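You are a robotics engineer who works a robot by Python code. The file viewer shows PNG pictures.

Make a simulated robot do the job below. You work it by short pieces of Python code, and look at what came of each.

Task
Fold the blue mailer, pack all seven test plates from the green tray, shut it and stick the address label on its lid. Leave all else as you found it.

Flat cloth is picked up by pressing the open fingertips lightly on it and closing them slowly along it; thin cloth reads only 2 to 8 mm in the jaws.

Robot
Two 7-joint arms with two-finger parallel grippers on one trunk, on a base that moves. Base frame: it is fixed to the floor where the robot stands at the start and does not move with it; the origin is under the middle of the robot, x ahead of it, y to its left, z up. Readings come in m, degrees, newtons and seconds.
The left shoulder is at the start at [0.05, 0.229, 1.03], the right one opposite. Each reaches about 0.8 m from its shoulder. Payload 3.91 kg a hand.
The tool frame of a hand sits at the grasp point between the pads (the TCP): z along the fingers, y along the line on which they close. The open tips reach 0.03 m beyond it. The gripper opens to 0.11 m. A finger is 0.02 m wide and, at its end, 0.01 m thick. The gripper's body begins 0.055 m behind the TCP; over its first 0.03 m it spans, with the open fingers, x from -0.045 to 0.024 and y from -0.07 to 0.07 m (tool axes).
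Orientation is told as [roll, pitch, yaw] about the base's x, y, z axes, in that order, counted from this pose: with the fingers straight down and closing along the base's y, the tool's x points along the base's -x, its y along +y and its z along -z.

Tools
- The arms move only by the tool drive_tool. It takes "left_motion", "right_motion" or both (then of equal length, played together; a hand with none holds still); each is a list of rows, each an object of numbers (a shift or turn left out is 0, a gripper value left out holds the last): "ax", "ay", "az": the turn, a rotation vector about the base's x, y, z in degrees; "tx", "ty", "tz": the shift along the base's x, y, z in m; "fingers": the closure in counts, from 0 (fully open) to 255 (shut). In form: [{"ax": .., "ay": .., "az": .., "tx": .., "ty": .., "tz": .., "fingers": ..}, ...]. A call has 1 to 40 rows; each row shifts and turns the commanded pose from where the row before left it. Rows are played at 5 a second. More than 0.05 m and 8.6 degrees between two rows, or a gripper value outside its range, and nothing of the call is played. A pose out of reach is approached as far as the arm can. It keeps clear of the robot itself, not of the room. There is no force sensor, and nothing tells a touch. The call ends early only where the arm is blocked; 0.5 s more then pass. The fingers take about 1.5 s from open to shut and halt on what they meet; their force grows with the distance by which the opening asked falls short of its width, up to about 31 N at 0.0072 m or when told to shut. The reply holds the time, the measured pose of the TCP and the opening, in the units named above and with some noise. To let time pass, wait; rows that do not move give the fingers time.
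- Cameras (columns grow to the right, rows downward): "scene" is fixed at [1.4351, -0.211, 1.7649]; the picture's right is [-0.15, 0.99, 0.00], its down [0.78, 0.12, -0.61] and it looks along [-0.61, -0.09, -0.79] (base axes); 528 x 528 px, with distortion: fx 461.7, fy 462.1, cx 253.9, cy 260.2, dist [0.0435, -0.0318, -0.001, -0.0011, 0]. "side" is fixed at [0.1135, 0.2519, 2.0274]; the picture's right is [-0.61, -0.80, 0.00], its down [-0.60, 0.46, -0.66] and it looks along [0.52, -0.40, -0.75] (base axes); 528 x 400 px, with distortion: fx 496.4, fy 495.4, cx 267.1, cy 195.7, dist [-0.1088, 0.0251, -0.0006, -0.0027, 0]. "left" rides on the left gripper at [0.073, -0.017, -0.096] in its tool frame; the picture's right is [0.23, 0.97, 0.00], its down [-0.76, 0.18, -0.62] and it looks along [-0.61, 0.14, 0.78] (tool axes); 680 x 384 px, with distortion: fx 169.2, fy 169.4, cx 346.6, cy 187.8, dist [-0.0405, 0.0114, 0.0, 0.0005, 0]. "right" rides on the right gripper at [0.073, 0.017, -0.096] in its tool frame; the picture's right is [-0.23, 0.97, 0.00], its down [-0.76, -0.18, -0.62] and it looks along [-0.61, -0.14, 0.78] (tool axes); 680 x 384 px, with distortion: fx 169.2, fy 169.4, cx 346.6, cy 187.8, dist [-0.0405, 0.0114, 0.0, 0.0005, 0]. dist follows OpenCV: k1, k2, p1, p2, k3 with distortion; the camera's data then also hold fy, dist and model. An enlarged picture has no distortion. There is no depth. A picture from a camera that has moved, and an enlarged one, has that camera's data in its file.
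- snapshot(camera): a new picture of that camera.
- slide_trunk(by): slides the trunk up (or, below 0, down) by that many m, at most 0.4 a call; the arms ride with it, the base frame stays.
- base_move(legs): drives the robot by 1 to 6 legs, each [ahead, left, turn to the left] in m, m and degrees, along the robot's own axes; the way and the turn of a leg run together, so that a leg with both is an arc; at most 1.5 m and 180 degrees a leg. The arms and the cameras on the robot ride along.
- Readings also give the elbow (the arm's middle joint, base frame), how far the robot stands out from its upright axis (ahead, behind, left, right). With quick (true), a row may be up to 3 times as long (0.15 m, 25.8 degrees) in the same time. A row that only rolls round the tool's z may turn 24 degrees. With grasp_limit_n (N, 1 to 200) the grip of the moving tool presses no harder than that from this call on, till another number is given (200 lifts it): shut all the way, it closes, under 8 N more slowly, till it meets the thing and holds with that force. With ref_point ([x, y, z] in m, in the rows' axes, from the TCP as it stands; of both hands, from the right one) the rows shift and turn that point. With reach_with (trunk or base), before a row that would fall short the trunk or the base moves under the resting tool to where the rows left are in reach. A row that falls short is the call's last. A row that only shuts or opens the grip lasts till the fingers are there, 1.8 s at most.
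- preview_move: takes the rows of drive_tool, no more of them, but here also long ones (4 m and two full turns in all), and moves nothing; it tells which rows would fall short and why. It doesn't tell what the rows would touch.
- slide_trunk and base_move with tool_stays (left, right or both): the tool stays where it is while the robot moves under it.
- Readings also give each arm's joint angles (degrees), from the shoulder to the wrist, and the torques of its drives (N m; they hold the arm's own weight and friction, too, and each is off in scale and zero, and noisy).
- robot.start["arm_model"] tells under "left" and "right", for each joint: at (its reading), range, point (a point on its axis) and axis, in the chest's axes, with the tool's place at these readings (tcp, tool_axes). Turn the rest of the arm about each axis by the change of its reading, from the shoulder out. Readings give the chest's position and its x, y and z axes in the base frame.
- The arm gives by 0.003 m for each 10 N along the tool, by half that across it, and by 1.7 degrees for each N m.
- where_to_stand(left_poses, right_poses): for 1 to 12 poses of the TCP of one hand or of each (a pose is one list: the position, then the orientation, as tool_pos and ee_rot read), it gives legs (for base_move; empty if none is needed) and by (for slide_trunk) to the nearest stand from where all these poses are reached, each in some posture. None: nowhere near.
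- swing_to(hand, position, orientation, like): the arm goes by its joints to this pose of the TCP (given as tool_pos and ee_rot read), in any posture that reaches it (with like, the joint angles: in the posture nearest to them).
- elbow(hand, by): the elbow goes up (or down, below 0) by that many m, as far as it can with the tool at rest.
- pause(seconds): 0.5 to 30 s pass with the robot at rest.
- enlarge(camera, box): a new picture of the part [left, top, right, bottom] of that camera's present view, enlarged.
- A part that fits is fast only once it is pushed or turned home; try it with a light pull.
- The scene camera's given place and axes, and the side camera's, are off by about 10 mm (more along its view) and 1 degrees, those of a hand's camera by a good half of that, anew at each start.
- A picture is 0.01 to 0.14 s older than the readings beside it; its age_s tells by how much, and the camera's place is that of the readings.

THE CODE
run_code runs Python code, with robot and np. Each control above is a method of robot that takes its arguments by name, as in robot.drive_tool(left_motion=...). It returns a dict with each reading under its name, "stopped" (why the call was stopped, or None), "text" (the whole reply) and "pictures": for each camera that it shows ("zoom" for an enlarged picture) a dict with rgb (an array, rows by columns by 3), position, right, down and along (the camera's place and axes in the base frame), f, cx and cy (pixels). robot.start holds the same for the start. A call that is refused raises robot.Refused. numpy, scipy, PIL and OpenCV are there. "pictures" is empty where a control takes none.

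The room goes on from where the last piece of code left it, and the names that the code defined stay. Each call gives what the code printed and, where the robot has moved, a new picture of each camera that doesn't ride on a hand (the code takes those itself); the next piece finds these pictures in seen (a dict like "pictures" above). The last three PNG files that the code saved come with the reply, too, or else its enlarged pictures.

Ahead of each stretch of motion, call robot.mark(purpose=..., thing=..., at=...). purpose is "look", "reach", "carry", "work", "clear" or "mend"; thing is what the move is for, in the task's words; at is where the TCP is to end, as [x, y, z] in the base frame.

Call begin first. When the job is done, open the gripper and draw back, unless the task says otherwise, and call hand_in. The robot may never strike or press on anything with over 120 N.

Request:
begin()

```text
The code runs in /workdir/runs/start0.
time_s: 0.0
left_tool_pos: [0.4106, -0.0634, 1.1586]
left_ee_rot: [0.0, 0.0, 0.0]
left_finger_gap: 0.1099
left_joint angles: [125.9, -5.8, -79.2, 53.0, -63.1, 115.2, -111.7]
left_joint torques: [13.13, 4.42, 4.58, -2.71, -0.03, 0.05, 0.01]
left_elbow: [0.297, 0.1784, 1.2113]
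right_tool_pos: [0.3006, -0.3756, 1.0878]
right_ee_rot: [0.0, 0.0, 0.0]
right_finger_gap: 0.1099
right_joint angles: [3.7, 112.9, 30.4, 110.4, -54.4, 110.6, -147.4]
right_joint torques: [4.37, 8.1, 4.6, -2.52, -0.11, -0.15, 0.02]
right_elbow: [0.0593, -0.512, 1.1596]
trunk travel left (down, up): [-0.25, 0.253]
robot x, y, heading: [-0.0023, -0.0015, -0.1]
stands out: [0.457, 0.295, 0.295, 0.582]
chest position: [-0.0011, 0.0006, 1.0309]
chest axes: [[1.0, 0.0, 0.0], [0.0, 1.0, 0.0], [0.0, 0.0, 1.0]]
at 0 s; pictures: scene, side
```

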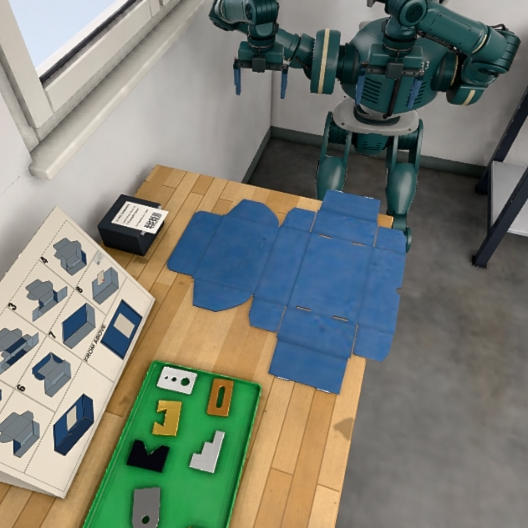

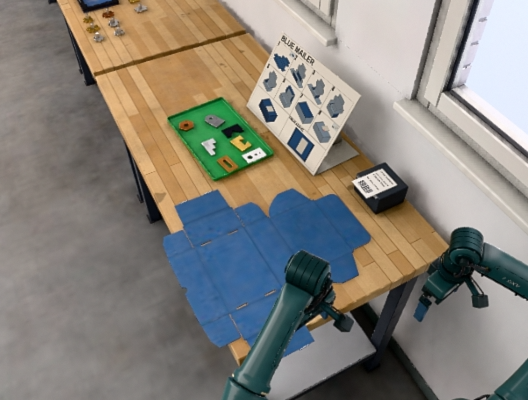

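```python
from PIL import Image
import cv2, json
print(robot.start.keys())
print(robot.start['text'])
print(robot.start['arm_model'])
def save(p,name):
    Image.fromarray(p['rgb'] if isinstance(p,dict) else p).save(name)
for k,p in robot.start['pictures'].items():
    print(k,{a:b for a,b in p.items() if a!='rgb'})
z=robot.enlarge(camera='side',box=[240,20,370,180]); p=z['pictures']['zoom']; print(p['rgb'].shape,{a:b for a,b in p.items() if a!='rgb'}); save(p,'a.png')
z=robot.enlarge(camera='scene',box=[0,200,170,500]); p=z['pictures']['zoom']; save(p,'b.png')
z=robot.enlarge(camera='scene',box=[160,170,420,410]); p=z['pictures']['zoom']; save(p,'c.png')
```

```text
dict_keys(['stopped', 'text', 'time_s', 'left_tool_pos', 'left_ee_rot', 'left_finger_gap', 'left_joint angles', 'left_joint torques', 'left_elbow', 'right_tool_pos', 'right_ee_rot', 'right_finger_gap', 'right_joint angles', 'right_joint torques', 'right_elbow', 'trunk travel left (down, up)', 'robot x, y, heading', 'stands out', 'chest position', 'chest axes', 'pictures', 'arm_model'])
time_s: 0.0
left_tool_pos: [0.4106, -0.0634, 1.1586]
left_ee_rot: [0.0, 0.0, 0.0]
left_finger_gap: 0.1099
left_joint angles: [125.9, -5.8, -79.2, 53.0, -63.1, 115.2, -111.7]
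left_joint torques: [13.13, 4.42, 4.58, -2.71, -0.03, 0.05, 0.01]
left_elbow: [0.297, 0.1784, 1.2113]
right_tool_pos: [0.3006, -0.3756, 1.0878]
right_ee_rot: [0.0, 0.0, 0.0]
right_finger_gap: 0.1099
right_joint angles: [3.7, 112.9, 30.4, 110.4, -54.4, 110.6, -147.4]
right_joint torques: [4.37, 8.1, 4.6, -2.52, -0.11, -0.15, 0.02]
right_elbow: [0.0593, -0.512, 1.1596]
trunk travel left (down, up): [-0.25, 0.253]
robot x, y, heading: [-0.0023, -0.0015, -0.1]
stands out: [0.457, 0.295, 0.295, 0.582]
chest position: [-0.0011, 0.0006, 1.0309]
chest axes: [[1.0, 0.0, 0.0], [0.0, 1.0, 0.0], [0.0, 0.0, 1.0]]
{'left': {'at': [125.86, -5.78, -79.25, 52.98, -63.12, 115.16, -111.66], 'range': [[-66.0, 170.0], [-23.0, 147.0], [-147.0, 147.0], [2.0, 144.0], [-164.0, 164.0], [-115.0, 115.0], [-172.0, 172.0]], 'point': [[0.05, 0.1646, 0.0], [0.05, 0.229, 0.0], [0.125, 0.2196, 0.0542], [0.2962, 0.1782, 0.1825], [0.3434, 0.1077, 0.2315], [0.4116, -0.0639, 0.3183], [0.4116, -0.0639, 0.2633]], 'axis': [[0.0, -1.0, 0.0], [-0.5857, 0.0, 0.8105], [-0.8064, 0.1007, -0.5828], [0.5602, -0.1856, -0.8073], [-0.3342, 0.8411, -0.4253], [0.9293, 0.3693, 0.0], [-0.0001, 0.0002, 1.0]], 'slides': [False, False, False, False, False, False, False], 'tcp': [0.4116, -0.0639, 0.1283], 'tool_axes': [[-1.0, -0.0003, -0.0001], [-0.0003, 1.0, -0.0002], [0.0001, -0.0002, -1.0]]}, 'right': {'at': [3.66, 112.93, 30.38, 110.37, -54.35, 110.61, -147.37], 'range': [[-66.0, 170.0], [-23.0, 147.0], [-147.0, 147.0], [2.0, 144.0], [-164.0, 164.0], [-115.0, 115.0], [-172.0, 172.0]], 'point': [[0.05, -0.1646, 0.0], [0.05, -0.229, 0.0], [0.0477, -0.3146, 0.0362], [0.0589, -0.5106, 0.1309], [0.1399, -0.4779, 0.1756], [0.3006, -0.3749, 0.2475], [0.3006, -0.3749, 0.1925]], 'axis': [[0.0, -1.0, 0.0], [-0.998, 0.0, -0.0638], [-0.0249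, -0.921, 0.3889], [-0.5554, 0.3361, 0.7606], [0.7879, 0.5053, 0.352], [-0.5398, 0.8418, 0.0], [0.0001, 0.0, -1.0]], 'slides': [False, False, False, False, False, False, False], 'tcp': [0.3006, -0.3749, 0.0575], 'tool_axes': [[-1.0, -0.0007, -0.0001], [-0.0007, 1.0, 0.0], [0.0001, 0.0, -1.0]]}}
scene {'position': array([ 1.4351, -0.211 ,  1.7649]), 'right': array([-0.1515,  0.9885,  0.    ]), 'down': array([ 0.7808,  0.1196, -0.6132]), 'along': array([-0.6061, -0.0929, -0.7899]), 'f': 461.7, 'cx': 253.9, 'cy': 260.2, 'fy': 462.1, 'dist': array([ 0.0435, -0.0318, -0.001 , -0.0011,  0.    ]), 'model': 'radial', 'age_s': 0.039}
right {'position': array([ 0.2276, -0.3576,  1.183 ]), 'right': array([ 2.261e-01,  9.741e-01, -5.000e-04]), 'down': array([ 0.7624, -0.1766,  0.6226]), 'along': array([ 0.6064, -0.1413, -0.7825]), 'f': 169.2, 'cx': 346.6, 'cy': 187.8, 'fy': 169.4, 'dist': array([-0.0405,  0.0114,  0.    ,  0.0005,  0.    ]), 'model': 'radial', 'age_s': 0.044}
left {'position': array([ 0.3388, -0.0808,  1.2538]), 'right': array([-2.267e-01,  9.740e-01, -9.000e-04]), 'down': array([0.762 , 0.1779, 0.6226]), 'along': array([ 0.6066,  0.1404, -0.7825]), 'f': 169.2, 'cx': 346.6, 'cy': 187.8, 'fy': 169.4, 'dist': array([-0.0405,  0.0114,  0.    ,  0.0005,  0.    ]), 'model': 'radial', 'age_s': 0.016}
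side {'position': array([0.1135, 0.2519, 2.0274]), 'right': array([-0.6059, -0.7955,  0.    ]), 'down': array([-0.5982,  0.4556, -0.6592]), 'along': array([ 0.5244, -0.3994, -0.752 ]), 'f': 496.4, 'cx': 267.1, 'cy': 195.7, 'fy': 495.4, 'dist': array([-0.1088,  0.0251, -0.0006, -0.0027,  0.    ]), 'model': 'radial', 'age_s': 0.037}
(399, 528, 3) {'position': array([0.1135, 0.2519, 2.0274]), 'right': array([-0.6059, -0.7955,  0.    ]), 'down': array([-0.5982,  0.4556, -0.6592]), 'along': array([ 0.5244, -0.3994, -0.752 ]), 'f': 1210.6, 'cx': 168.8, 'cy': 437.4, 'age_s': 0.037}
at 0 s; pictures: a.png, b.png, c.png
```

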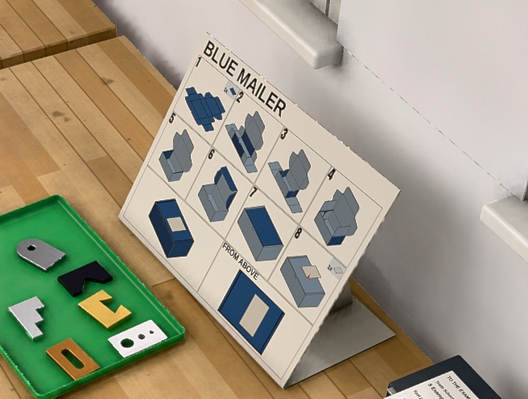

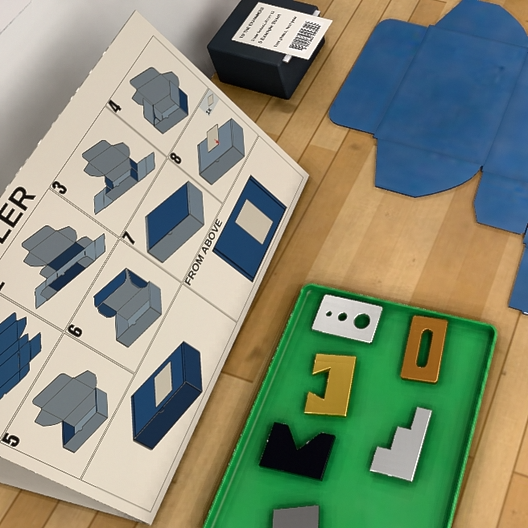

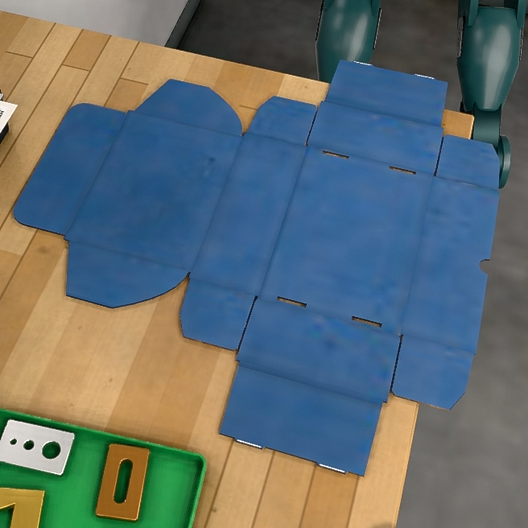

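```python
def zoom(cam,box,name=None):
    z=robot.enlarge(camera=cam,box=box); p=z['pictures']['zoom']
    if name: save(p,name)
    return p
def grid(ims,cols):
    h=max(i.shape[0] for i in ims); w=max(i.shape[1] for i in ims)
    rows=(len(ims)+cols-1)//cols
    out=np.zeros((rows*h,cols*w,3),np.uint8)
    for k,i in enumerate(ims):
        out[(k//cols)*h:(k//cols)*h+i.shape[0],(k%cols)*w:(k%cols)*w+i.shape[1]]=i
    return out
ims=[zoom('scene',b)['rgb'] for b in ([0,300,88,388],[10,260,98,348],[35,220,123,308],[0,380,88,468])]
ims=[np.rot90(i,-1) for i in ims]
save(grid(ims,2),'a.png')
ims=[zoom('scene',b)['rgb'] for b in ([15,330,103,418],[45,285,133,373],[75,280,163,368],[35,380,123,468])]
ims=[np.rot90(i,-1) for i in ims]
save(grid(ims,2),'b.png')
ims=[zoom('side',b)['rgb'] for b in ([255,35,325,95],[290,60,360,120],[245,70,315,130],[280,105,350,165])]
save(grid(ims,2),'c.png')
```

```text
at 0 s; pictures: a.png, b.png, c.png
```

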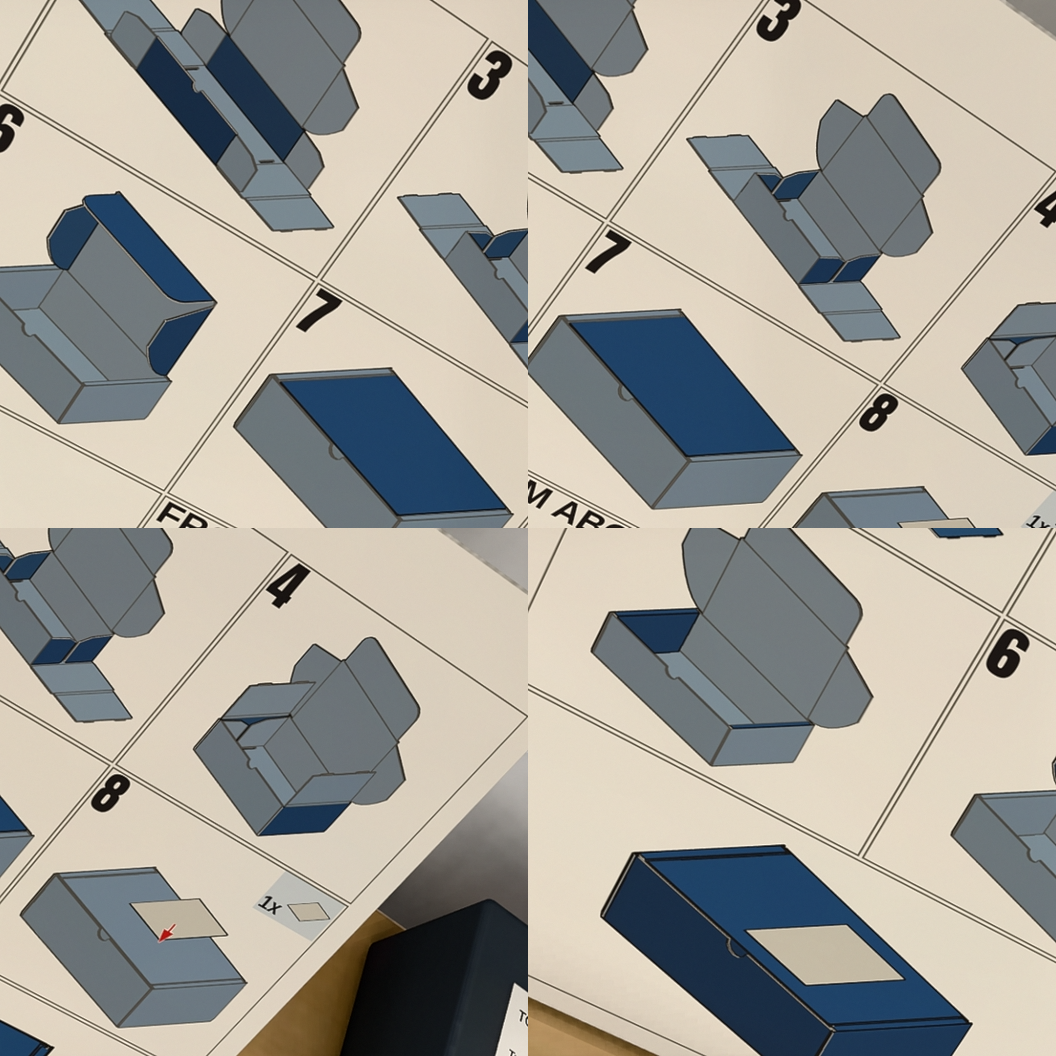

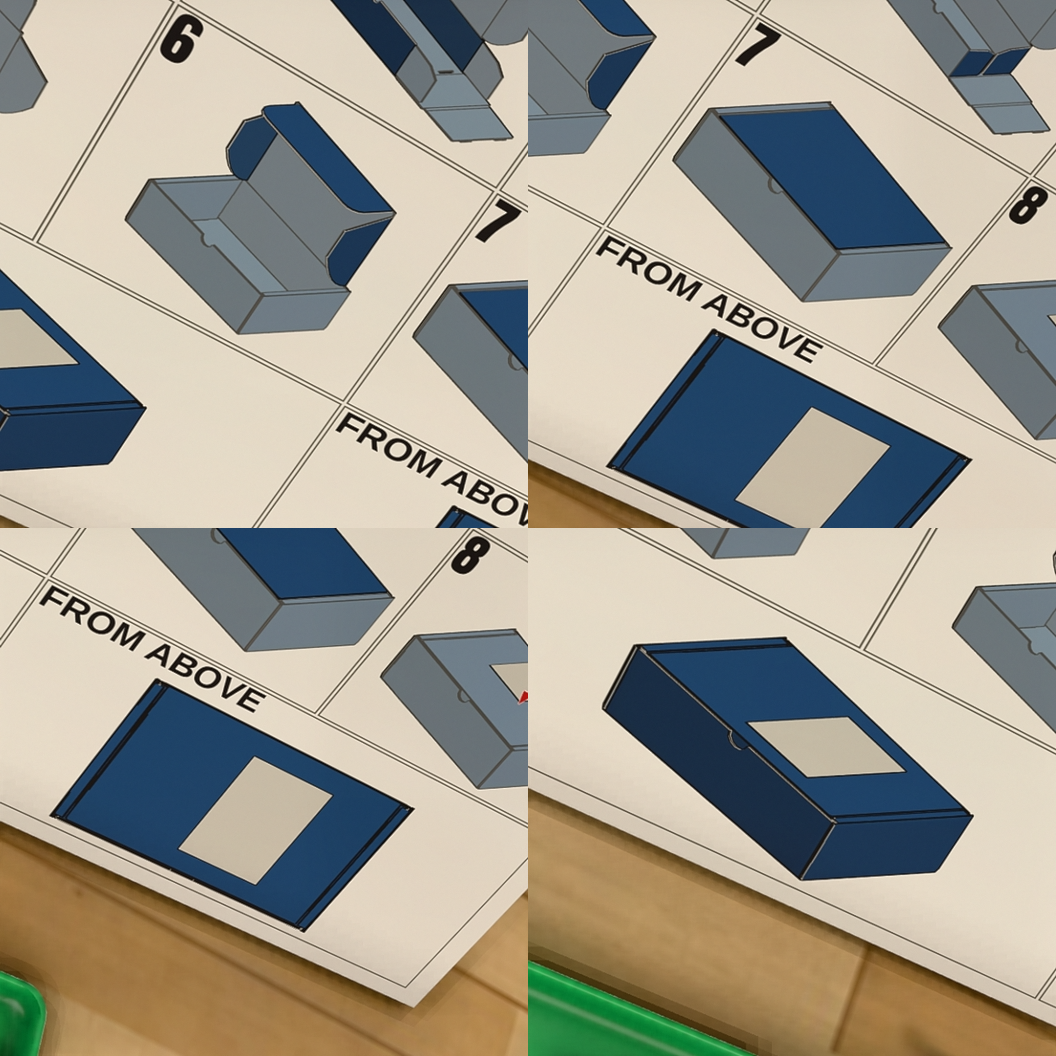

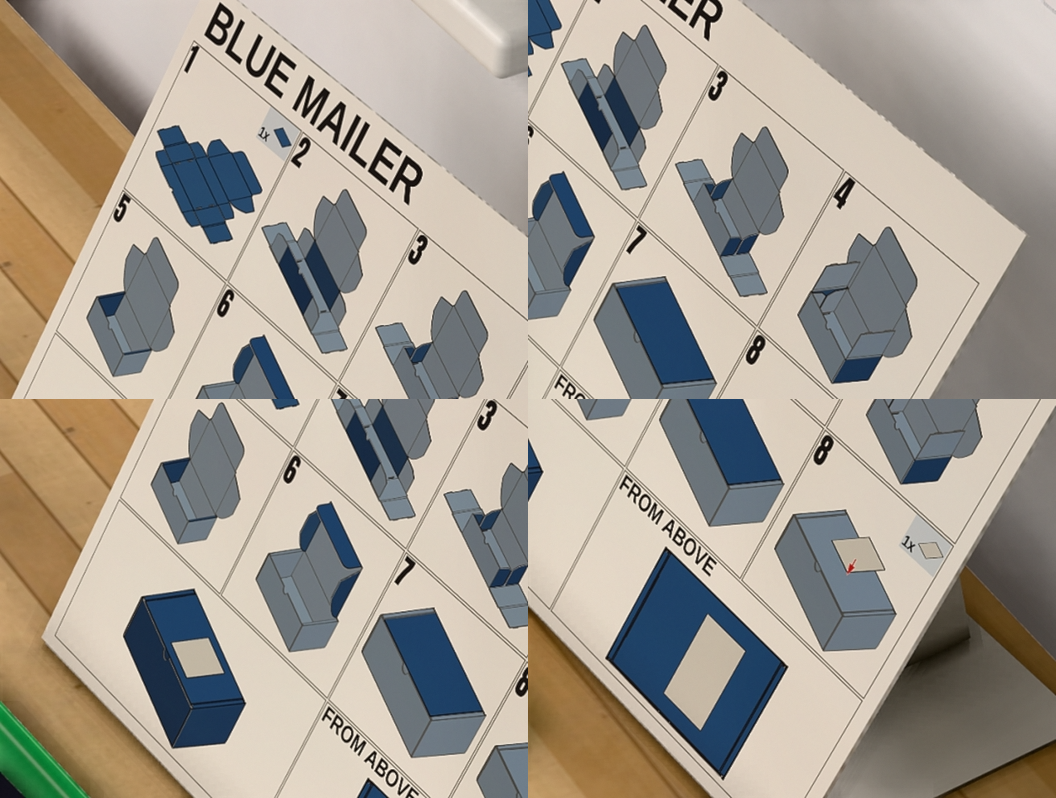

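```python
S0={}
for c in ['left','right','scene','side']:
    S0[c]=robot.snapshot(camera=c)['pictures'][c]
save(cv2.resize(grid([S0['left']['rgb'],S0['right']['rgb']],1),None,fx=1.6,fy=1.6,interpolation=cv2.INTER_CUBIC),'a.png')
Zsc=[zoom('scene',b) for b in ([160,180,292,312],[280,180,412,312],[160,270,292,402],[280,270,412,402])]
save(grid([z['rgb'] for z in Zsc],2),'b.png')
Zsd=[zoom('side',b) for b in ([155,180,275,270],[260,180,380,270],[155,265,275,355],[260,265,380,355])]
save(grid([z['rgb'] for z in Zsd],2),'c.png')
```

```text
at 0 s; pictures: a.png, b.png, c.png
```

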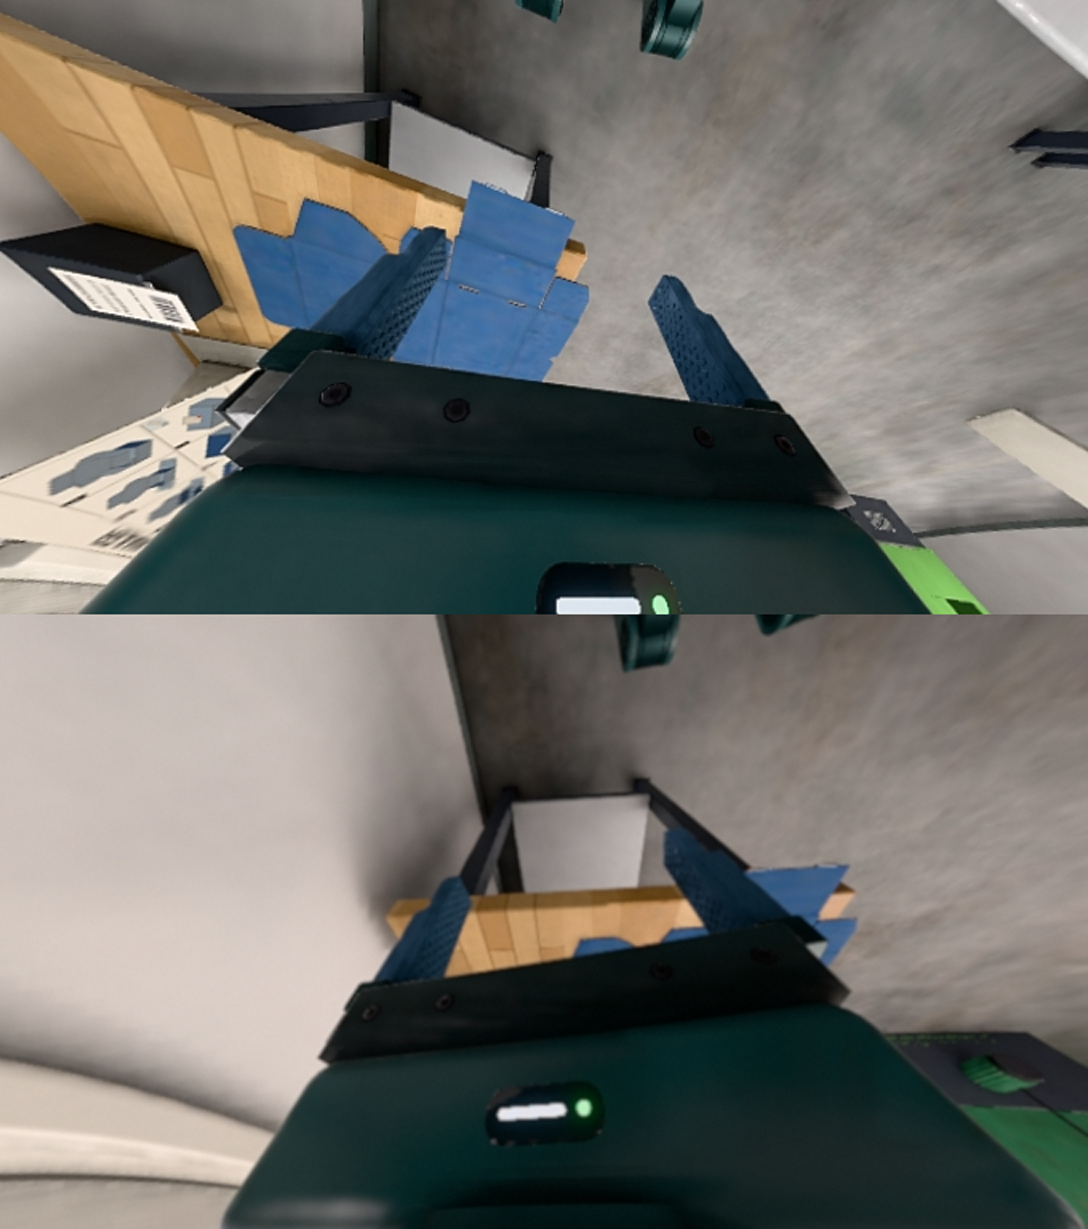

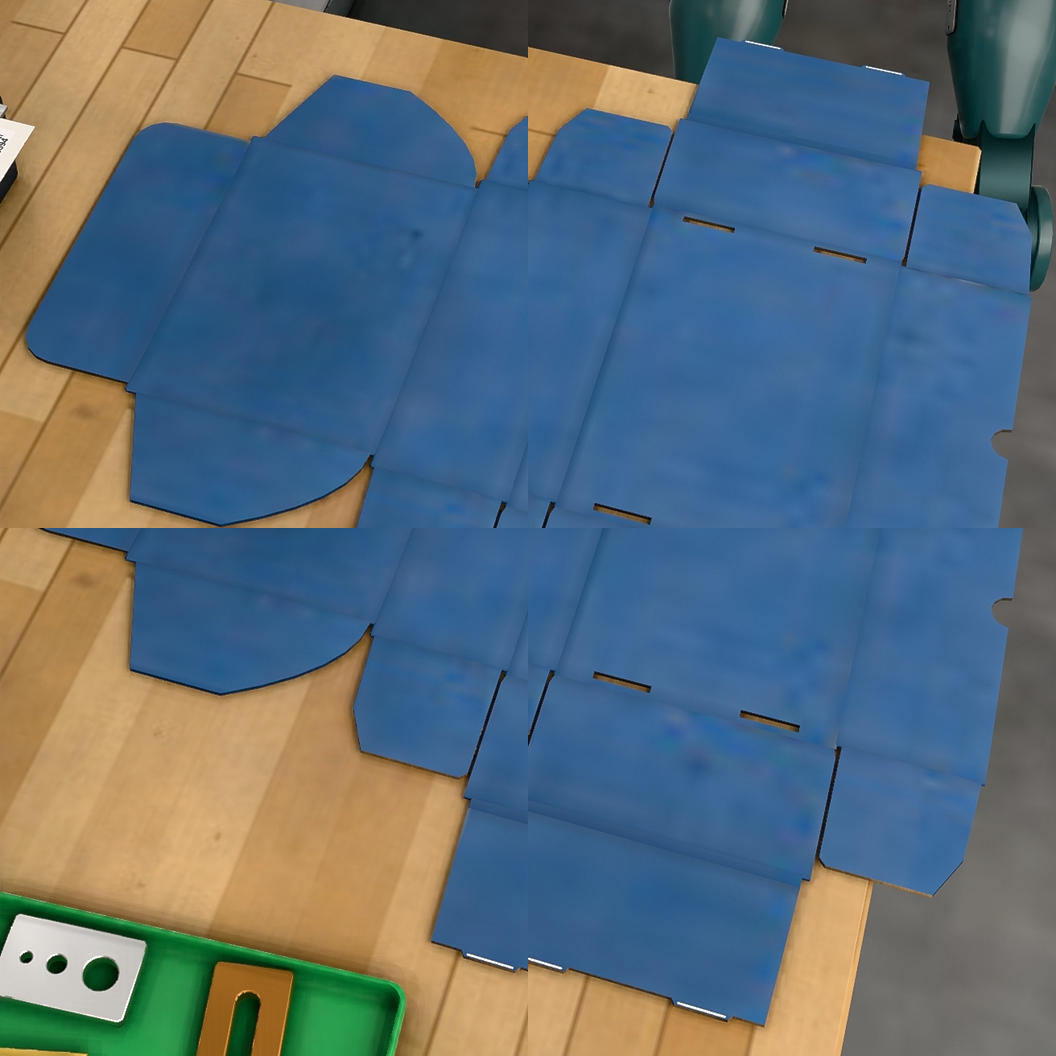

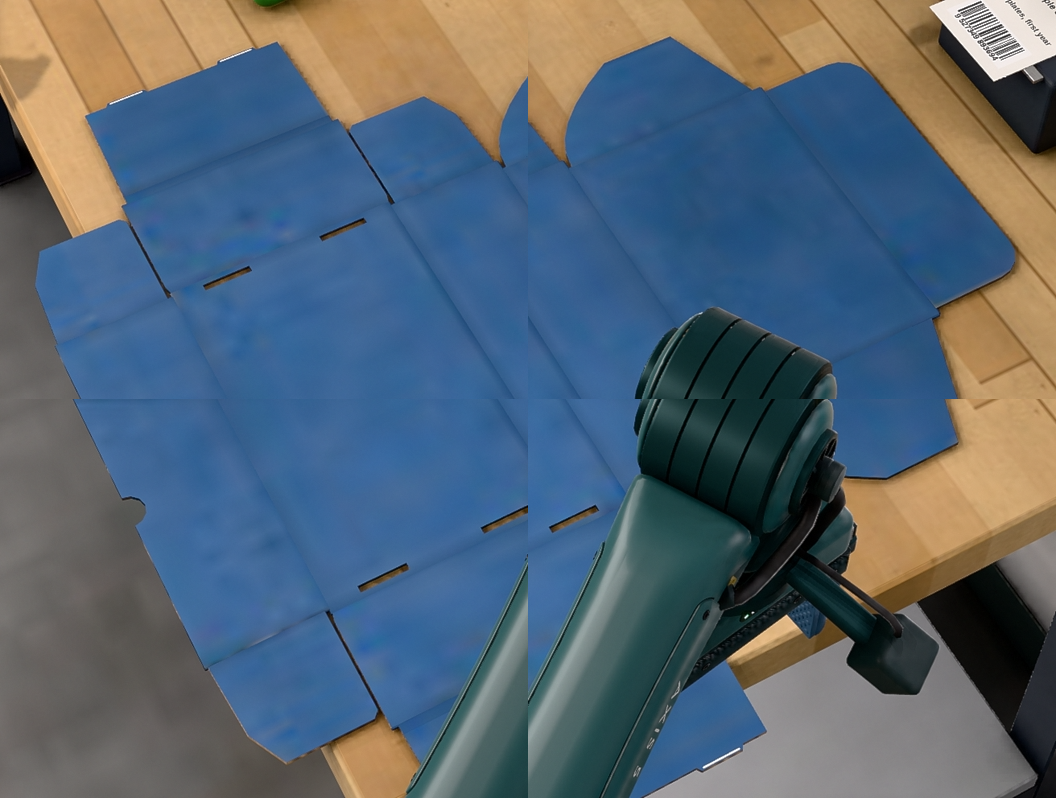

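```python
def ray(p,uv):
    u,v=uv
    fx=p['f']; fy=p.get('fy',fx)
    if 'dist' in p and p['dist'] is not None:
        K=np.array([[fx,0,p['cx']],[0,fy,p['cy']],[0,0,1]])
        xy=cv2.undistortPointsIter(np.array([[[u,v]]],float),K,np.array(p['dist'],float),None,None,(3,50,1e-9))[0,0]
    else: xy=[(u-p['cx'])/fx,(v-p['cy'])/fy]
    d=np.array(p['along'])+xy[0]*np.array(p['right'])+xy[1]*np.array(p['down'])
    return np.array(p['position'],float),d/np.linalg.norm(d)
def proj(p,X):
    X=np.atleast_2d(np.array(X,float))-p['position']
    z=X@p['along']; x=X@p['right']/z; y=X@p['down']/z
    if 'dist' in p and p['dist'] is not None:
        k1,k2,p1,p2,k3=p['dist']; r2=x*x+y*y; s=1+k1*r2+k2*r2**2+k3*r2**3
        x,y=x*s+2*p1*x*y+p2*(r2+2*x*x), y*s+p1*(r2+2*y*y)+2*p2*x*y
    return np.c_[p['cx']+p['f']*x,p['cy']+p.get('fy',p['f'])*y]
def tri(*obs):
    A=np.zeros((3,3));b=np.zeros(3);rs=[ray(p,uv) for p,uv in obs]
    for o,d in rs:
        M=np.eye(3)-np.outer(d,d);A+=M;b+=M@o
    X=np.linalg.solve(A,b)
    return X,[round(float(np.linalg.norm(np.cross(X-o,d))),4) for o,d in rs]
def onz(p,uv,z):
    o,d=ray(p,uv); return o+d*(z-o[2])/d[2]
np.set_printoptions(precision=4,suppress=True,linewidth=150)
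def gsc(x,y): return Zsc[(y>=528)*2+(x>=528)],(x%528,y%528)
def gsd(x,y): return Zsd[(y>=399)*2+(x>=528)],(x%528,y%399)
L=S0['left'];Rr=S0['right']
C={'nsA':(gsc(709,224),gsd(505,518),(L,(468.5/1.6-.2,287.5/1.6-.2))),
'nsB':(gsc(840,255),gsd(384,577),(L,(516.5/1.6-.2,302.5/1.6-.2))),
'fsA':(gsc(622,682),gsd(343,229)),'fsB':(gsc(770,721),gsd(227,278)),
'farflapA':(gsc(432,940),gsd(277,42)),'farflapB':(gsc(764,1023),gsd(86,116)),
'nearflapA':(gsc(717,38),gsd(766,731),(L,(471/1.6-.2,180/1.6-.2))),
'dustfar':(gsc(131,669),gsd(670,37)),
'dustnear':(gsc(333,75),gsd(958,442),(L,(304/1.6-.2,198/1.6-.2))),
'fwnear':(gsc(1030,293),gsd(206,668)),
}
for k,o in C.items():
    print(k,tri(*o[:2]), tri(o[0],o[2]) if len(o)>2 else '', tri(o[1],o[2]) if len(o)>2 else '')
```

```text
nsA (array([ 0.6434, -0.1544,  0.873 ]), [0.0065, 0.0065]) (array([ 0.6422, -0.157 ,  0.8706]), [0.0089, 0.0089]) (array([ 0.6489, -0.167 ,  0.8598]), [0.0014, 0.0014])
nsB (array([ 0.6563, -0.072 ,  0.8724]), [0.007, 0.007]) (array([ 0.6571, -0.0722,  0.8701]), [0.007, 0.007]) (array([ 0.6549, -0.0792,  0.8714]), [0.0, 0.0])
fsA (array([ 0.868 , -0.1902,  0.8736]), [0.0063, 0.0063])  
fsB (array([ 0.8812, -0.1072,  0.874 ]), [0.0065, 0.0065])  
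farflapA (array([ 1.0338, -0.2482,  0.8735]), [0.0058, 0.0058])  
farflapB (array([ 1.0564, -0.1038,  0.875 ]), [0.0066, 0.0066])  
nearflapA (array([ 0.4678, -0.1587,  0.8694]), [0.0067, 0.0067]) (array([ 0.4626, -0.1612,  0.8645]), [0.0094, 0.0094]) (array([ 0.4748, -0.1787,  0.8314]), [0.003, 0.003])
dustfar (array([ 0.8962, -0.4389,  0.8719]), [0.0053, 0.0053])  
dustnear (array([ 0.5393, -0.3825,  0.87  ]), [0.0058, 0.0058]) (array([ 0.5354, -0.387 ,  0.8723]), [0.0118, 0.0118]) (array([ 0.5208, -0.3703,  0.9071]), [0.0047, 0.0047])
fwnear (array([0.6709, 0.0442, 0.8735]), [0.0068, 0.0068])
at 0 s; pictures: none, as the robot has not moved
```

```python
def topdown(ps,z,x0,x1,y0,y1,s=1500,gridstep=0.05,ang=0,org=(0,0)):
    # picture: up=+x, left=+y
    H=int((x1-x0)*s);W=int((y1-y0)*s)
    xs=x1-(np.arange(H)+.5)/s; ys=y1-(np.arange(W)+.5)/s
    X,Y=np.meshgrid(xs,ys,indexing='ij')
    c,sn=np.cos(np.radians(ang)),np.sin(np.radians(ang))
    P=np.c_[org[0]+c*X.ravel()-sn*Y.ravel(),org[1]+sn*X.ravel()+c*Y.ravel(),np.full(X.size,z)]
    out=np.zeros((H,W,3),np.uint8)
    for p in ps:
        uv=proj(p,P).reshape(H,W,2).astype(np.float32)
        im=cv2.remap(p['rgb'],uv[...,0],uv[...,1],cv2.INTER_CUBIC)
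        h,w=p['rgb'].shape[:2]
        m=(uv[...,0]>1)&(uv[...,0]<w-2)&(uv[...,1]>1)&(uv[...,1]<h-2)&(((P-p['position'])@p['along']).reshape(H,W)>0)
        out[m]=im[m]
    if gridstep:
        ov=out.copy()
        for x in np.arange(np.ceil(x0/gridstep)*gridstep,x1,gridstep):
            r=int((x1-x)*s);cv2.line(ov,(0,r),(W,r),(255,255,255),1);cv2.putText(out,'%.2f'%x,(2,r-2),0,0.4,(255,255,0),1);cv2.putText(ov,'%.2f'%x,(2,r-2),0,0.4,(255,255,0),1)
        for y in np.arange(np.ceil(y0/gridstep)*gridstep,y1,gridstep):
            r=int((y1-y)*s);cv2.line(ov,(r,0),(r,H),(255,255,255),1);cv2.putText(out,'%.2f'%y,(r+2,12),0,0.4,(255,255,0),1);cv2.putText(ov,'%.2f'%y,(r+2,12),0,0.4,(255,255,0),1)
        out=cv2.addWeighted(out,.75,ov,.25,0)
    return out
save(topdown([S0['scene']]+Zsc,0.872,0.4,1.5,-0.8,0.15,s=1000),'a.png')
save(topdown([S0['side']]+Zsd,0.872,0.4,1.5,-0.8,0.15,s=1000),'b.png')
for k,o in C.items():
    print(k,onz(*o[0],0.872),onz(*o[1],0.872),onz(*o[2],0.872) if len(o)>2 else '')
```

```text
nsA [ 0.6456 -0.1483  0.872 ] [ 0.6425 -0.1612  0.872 ] [ 0.6402 -0.1656  0.872 ]
nsB [ 0.6589 -0.0655  0.872 ] [ 0.6546 -0.079   0.872 ] [ 0.6544 -0.0792  0.872 ]
fsA [ 0.8695 -0.1843  0.872 ] [ 0.8678 -0.1971  0.872 ] 
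fsB [ 0.8824 -0.1008  0.872 ] [ 0.8808 -0.1141  0.872 ] 
farflapA [ 1.0354 -0.2427  0.872 ] [ 1.034  -0.2548  0.872 ] 
farflapB [ 1.0574 -0.0972  0.872 ] [ 1.0567 -0.111   0.872 ] 
nearflapA [ 0.4742 -0.1527  0.872 ] [ 0.4656 -0.1646  0.872 ] [ 0.4588 -0.1689  0.872 ]
dustfar [ 0.8988 -0.4336  0.872 ] [ 0.8961 -0.4447  0.872 ] 
dustnear [ 0.545  -0.3765  0.872 ] [ 0.538  -0.3878  0.872 ] [ 0.5344 -0.4016  0.872 ]
fwnear [0.672 0.051 0.872] [0.6694 0.0375 0.872 ]
at 0 s; pictures: a.png, b.png
```

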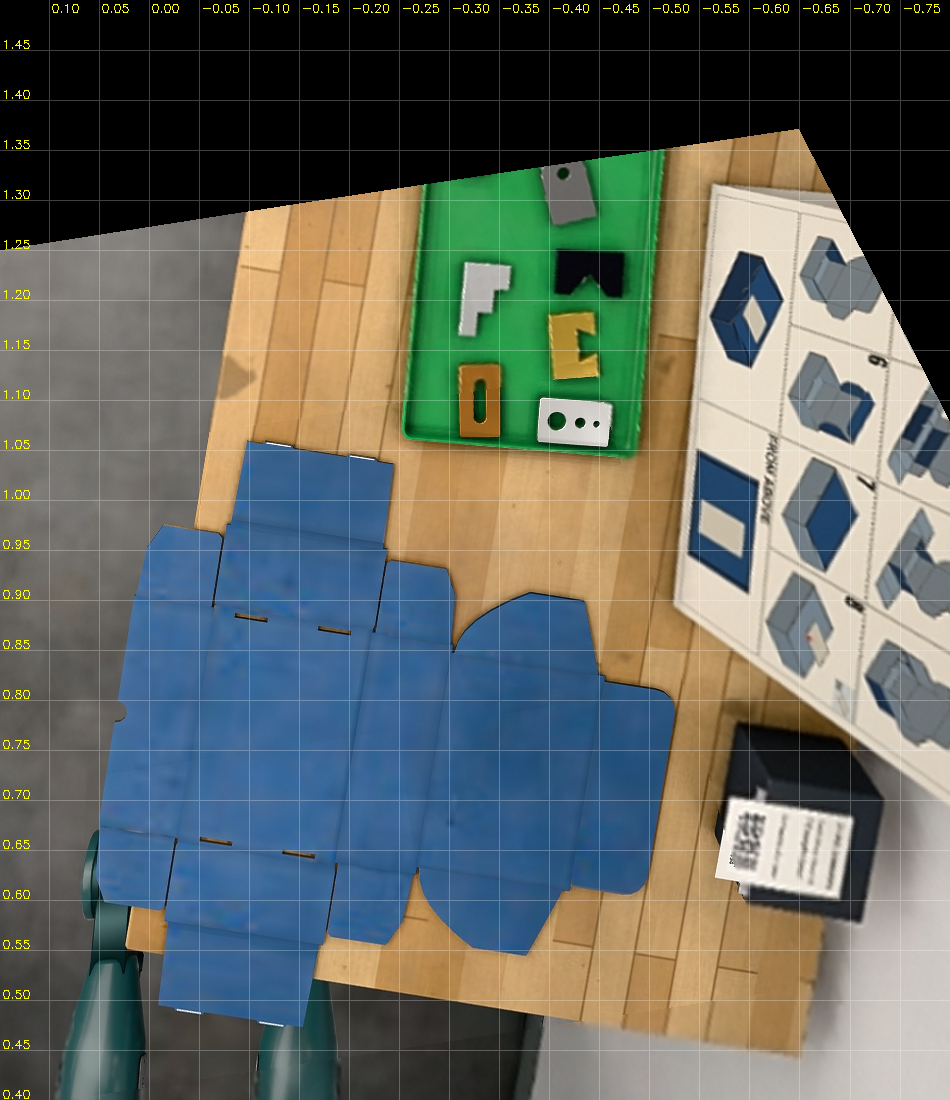

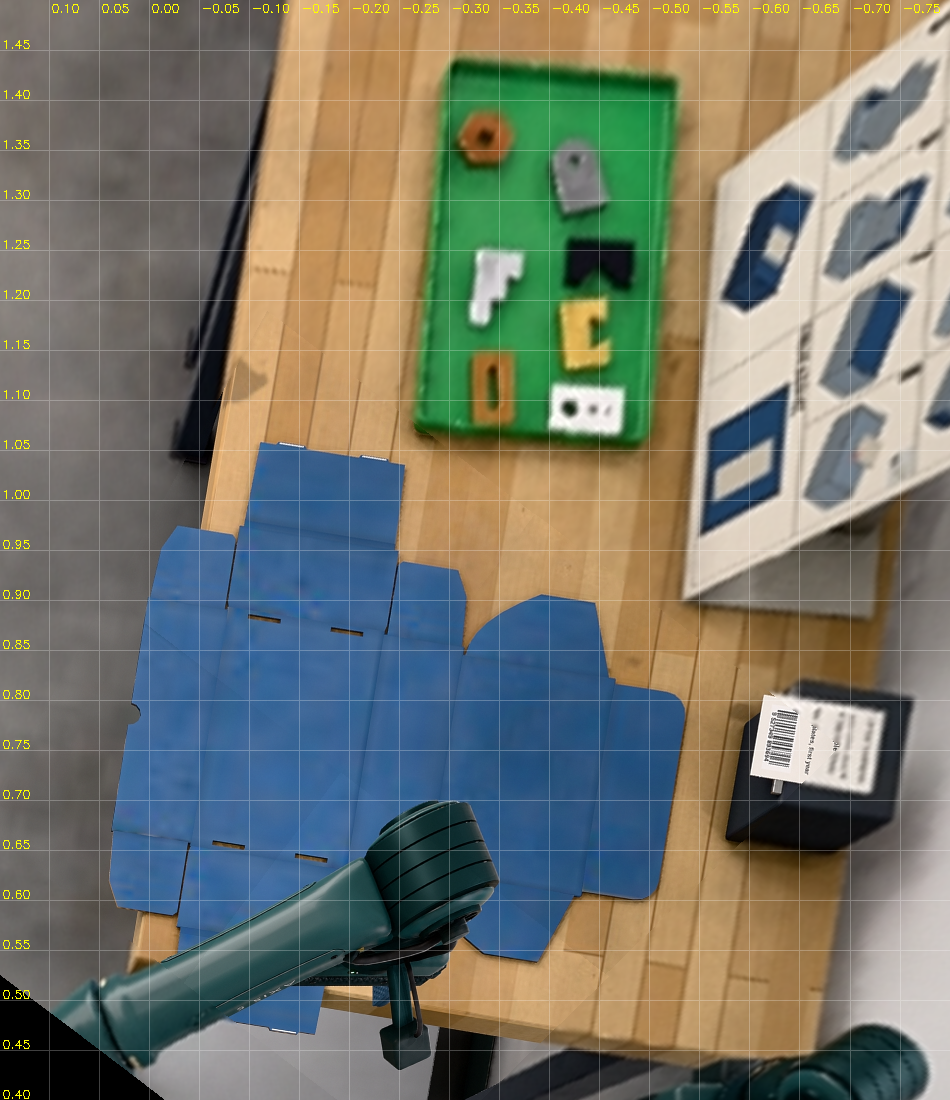

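```python
sl=np.array([onz(*C[k][0],0.872) for k in ['nsA','nsB','fsA','fsB']]); o_sc=sl.mean(0); d=(sl[2]+sl[3]-sl[0]-sl[1]); a_sc=np.degrees(np.arctan2(d[1],d[0]))
sl=np.array([onz(*C[k][1],0.872) for k in ['nsA','nsB','fsA','fsB']]); o_sd=sl.mean(0); d=(sl[2]+sl[3]-sl[0]-sl[1]); a_sd=np.degrees(np.arctan2(d[1],d[0]))
print(o_sc,a_sc,o_sd,a_sd)
save(topdown([S0['scene']]+Zsc,0.872,-0.31,0.31,-0.42,0.18,s=2000,gridstep=0.02,ang=a_sc,org=o_sc[:2]),'a.png')
save(topdown([S0['side']]+Zsd,0.872,-0.31,0.31,-0.42,0.18,s=2000,gridstep=0.02,ang=a_sd,org=o_sd[:2]),'b.png')
z1=zoom('scene',[90,180,178,268]);z2=zoom('side',[340,150,428,217]);z3=zoom('scene',[285,340,373,428]);z4=zoom('side',[160,90,280,190])
save(grid([z1['rgb'],z2['rgb'],z3['rgb'],z4['rgb']],2),'c.png')
```

```text
[ 0.7641 -0.1247  0.872 ] -9.046267369006785 [ 0.7614 -0.1379  0.872 ] -8.937289809432484
at 0 s; pictures: a.png, b.png, c.png
```

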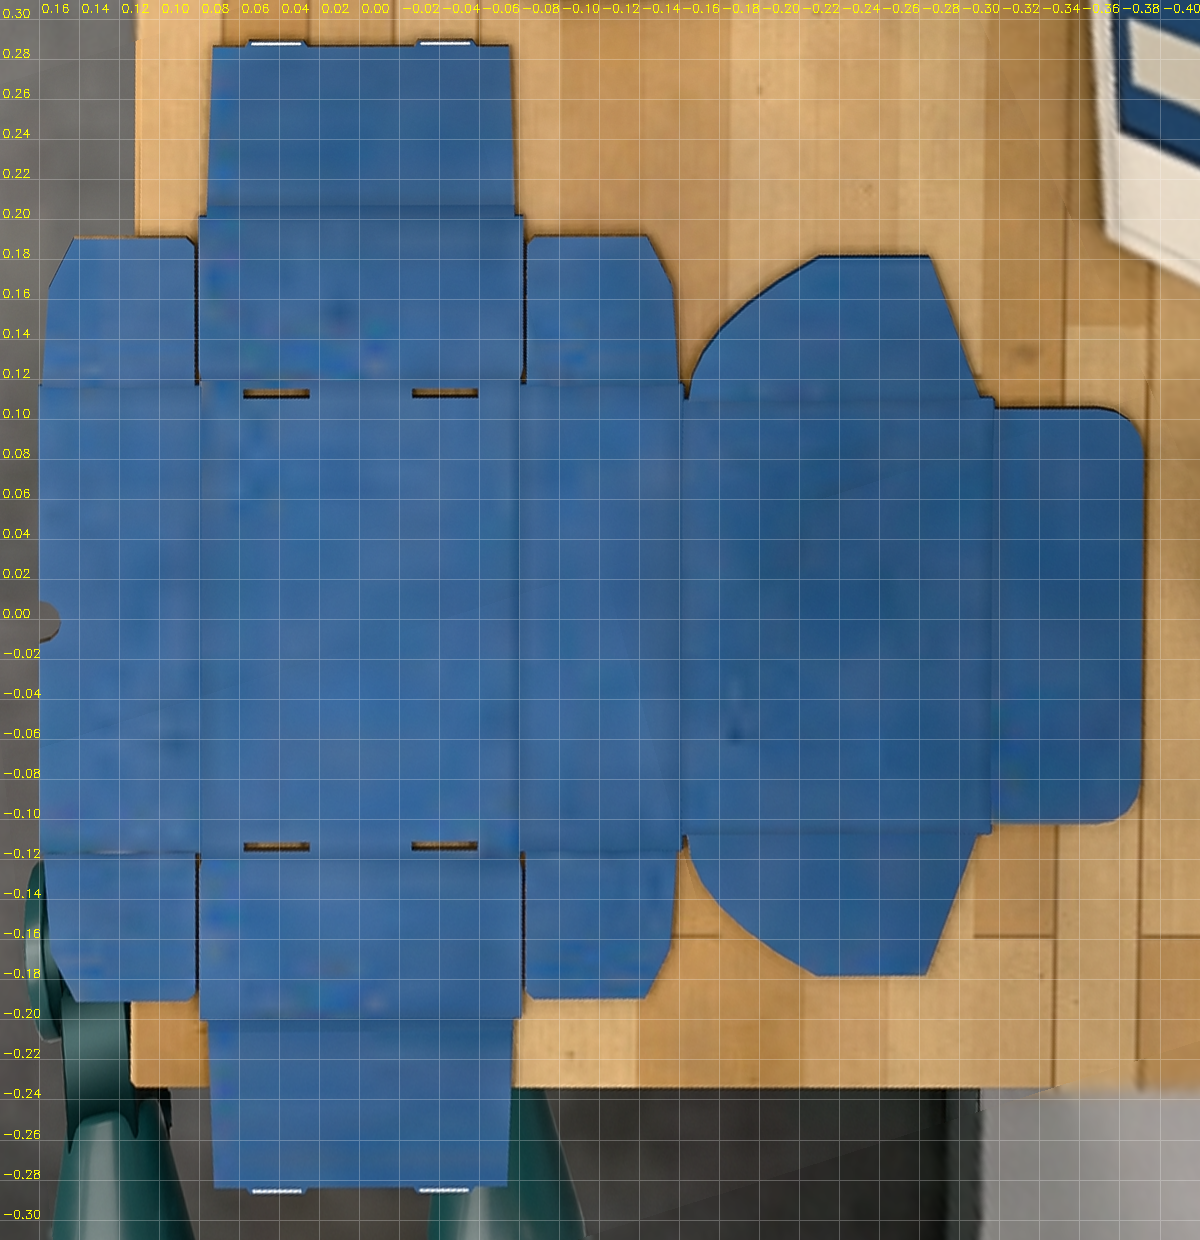

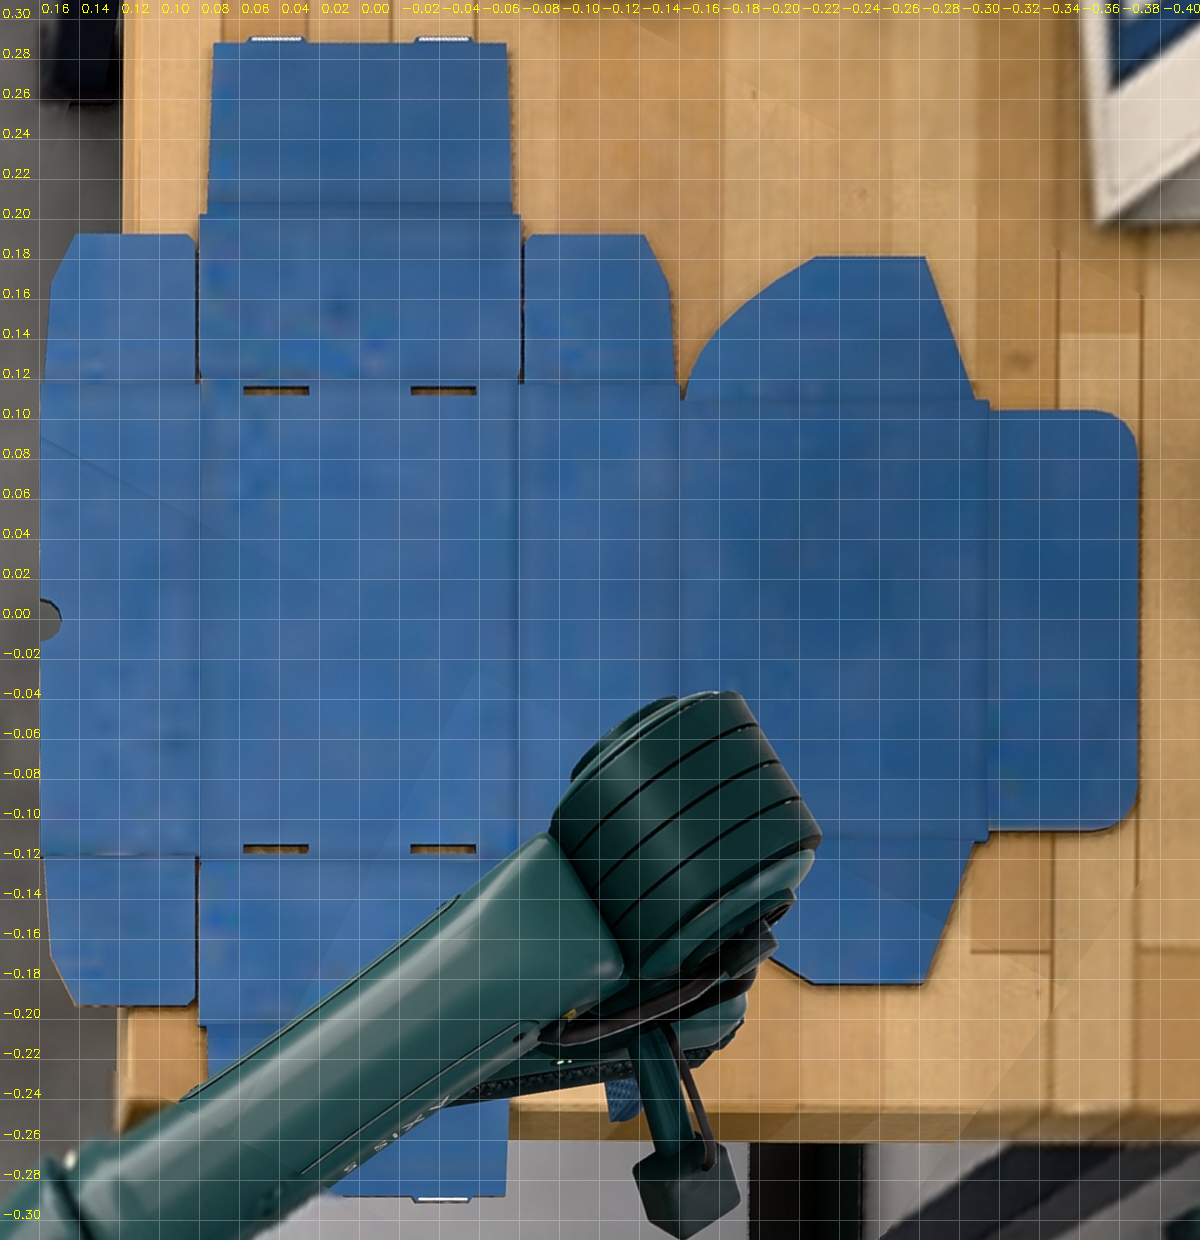

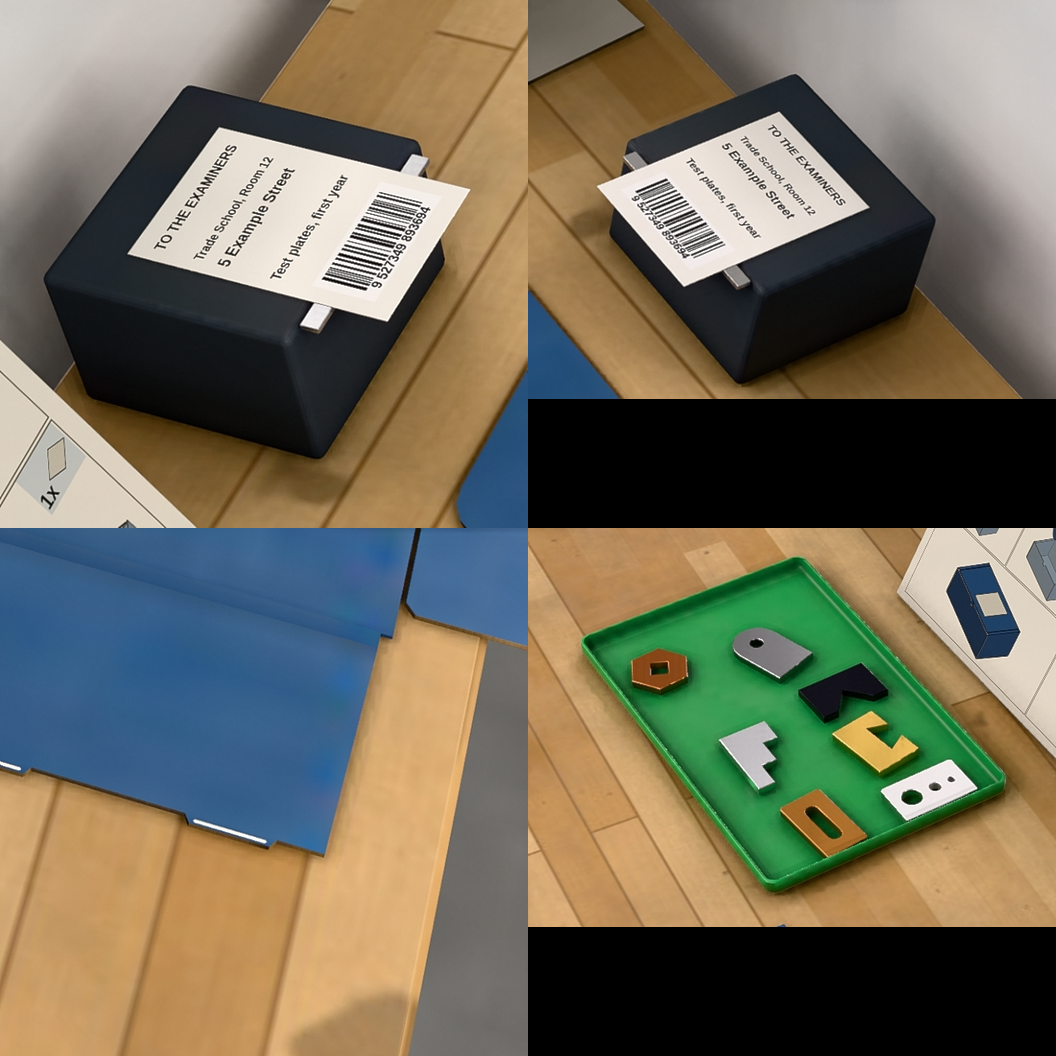

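```python
a=topdown([S0['left'],S0['side'],S0['scene']],0.0,-0.8,2.0,-1.0,1.6,s=380,gridstep=0.2); save(a,'a.png')
z1=zoom('scene',[205,0,315,110]);z2=zoom('scene',[340,0,450,110]);z3=zoom('side',[400,220,528,330]);z4=zoom('side',[260,240,380,350])
G0=[z1,z2,z3,z4]
save(grid([z['rgb'] for z in G0],2),'b.png')
z1=zoom('scene',[290,60,450,260]);z2=zoom('side',[100,130,260,400]);z3=zoom('side',[280,270,480,400]);z4=zoom('left',[340,0,680,384])
save(grid([z['rgb'] for z in (z1,z2,z3,z4)],2),'c.png')
```

```text
at 0 s; pictures: a.png, b.png, c.png
```

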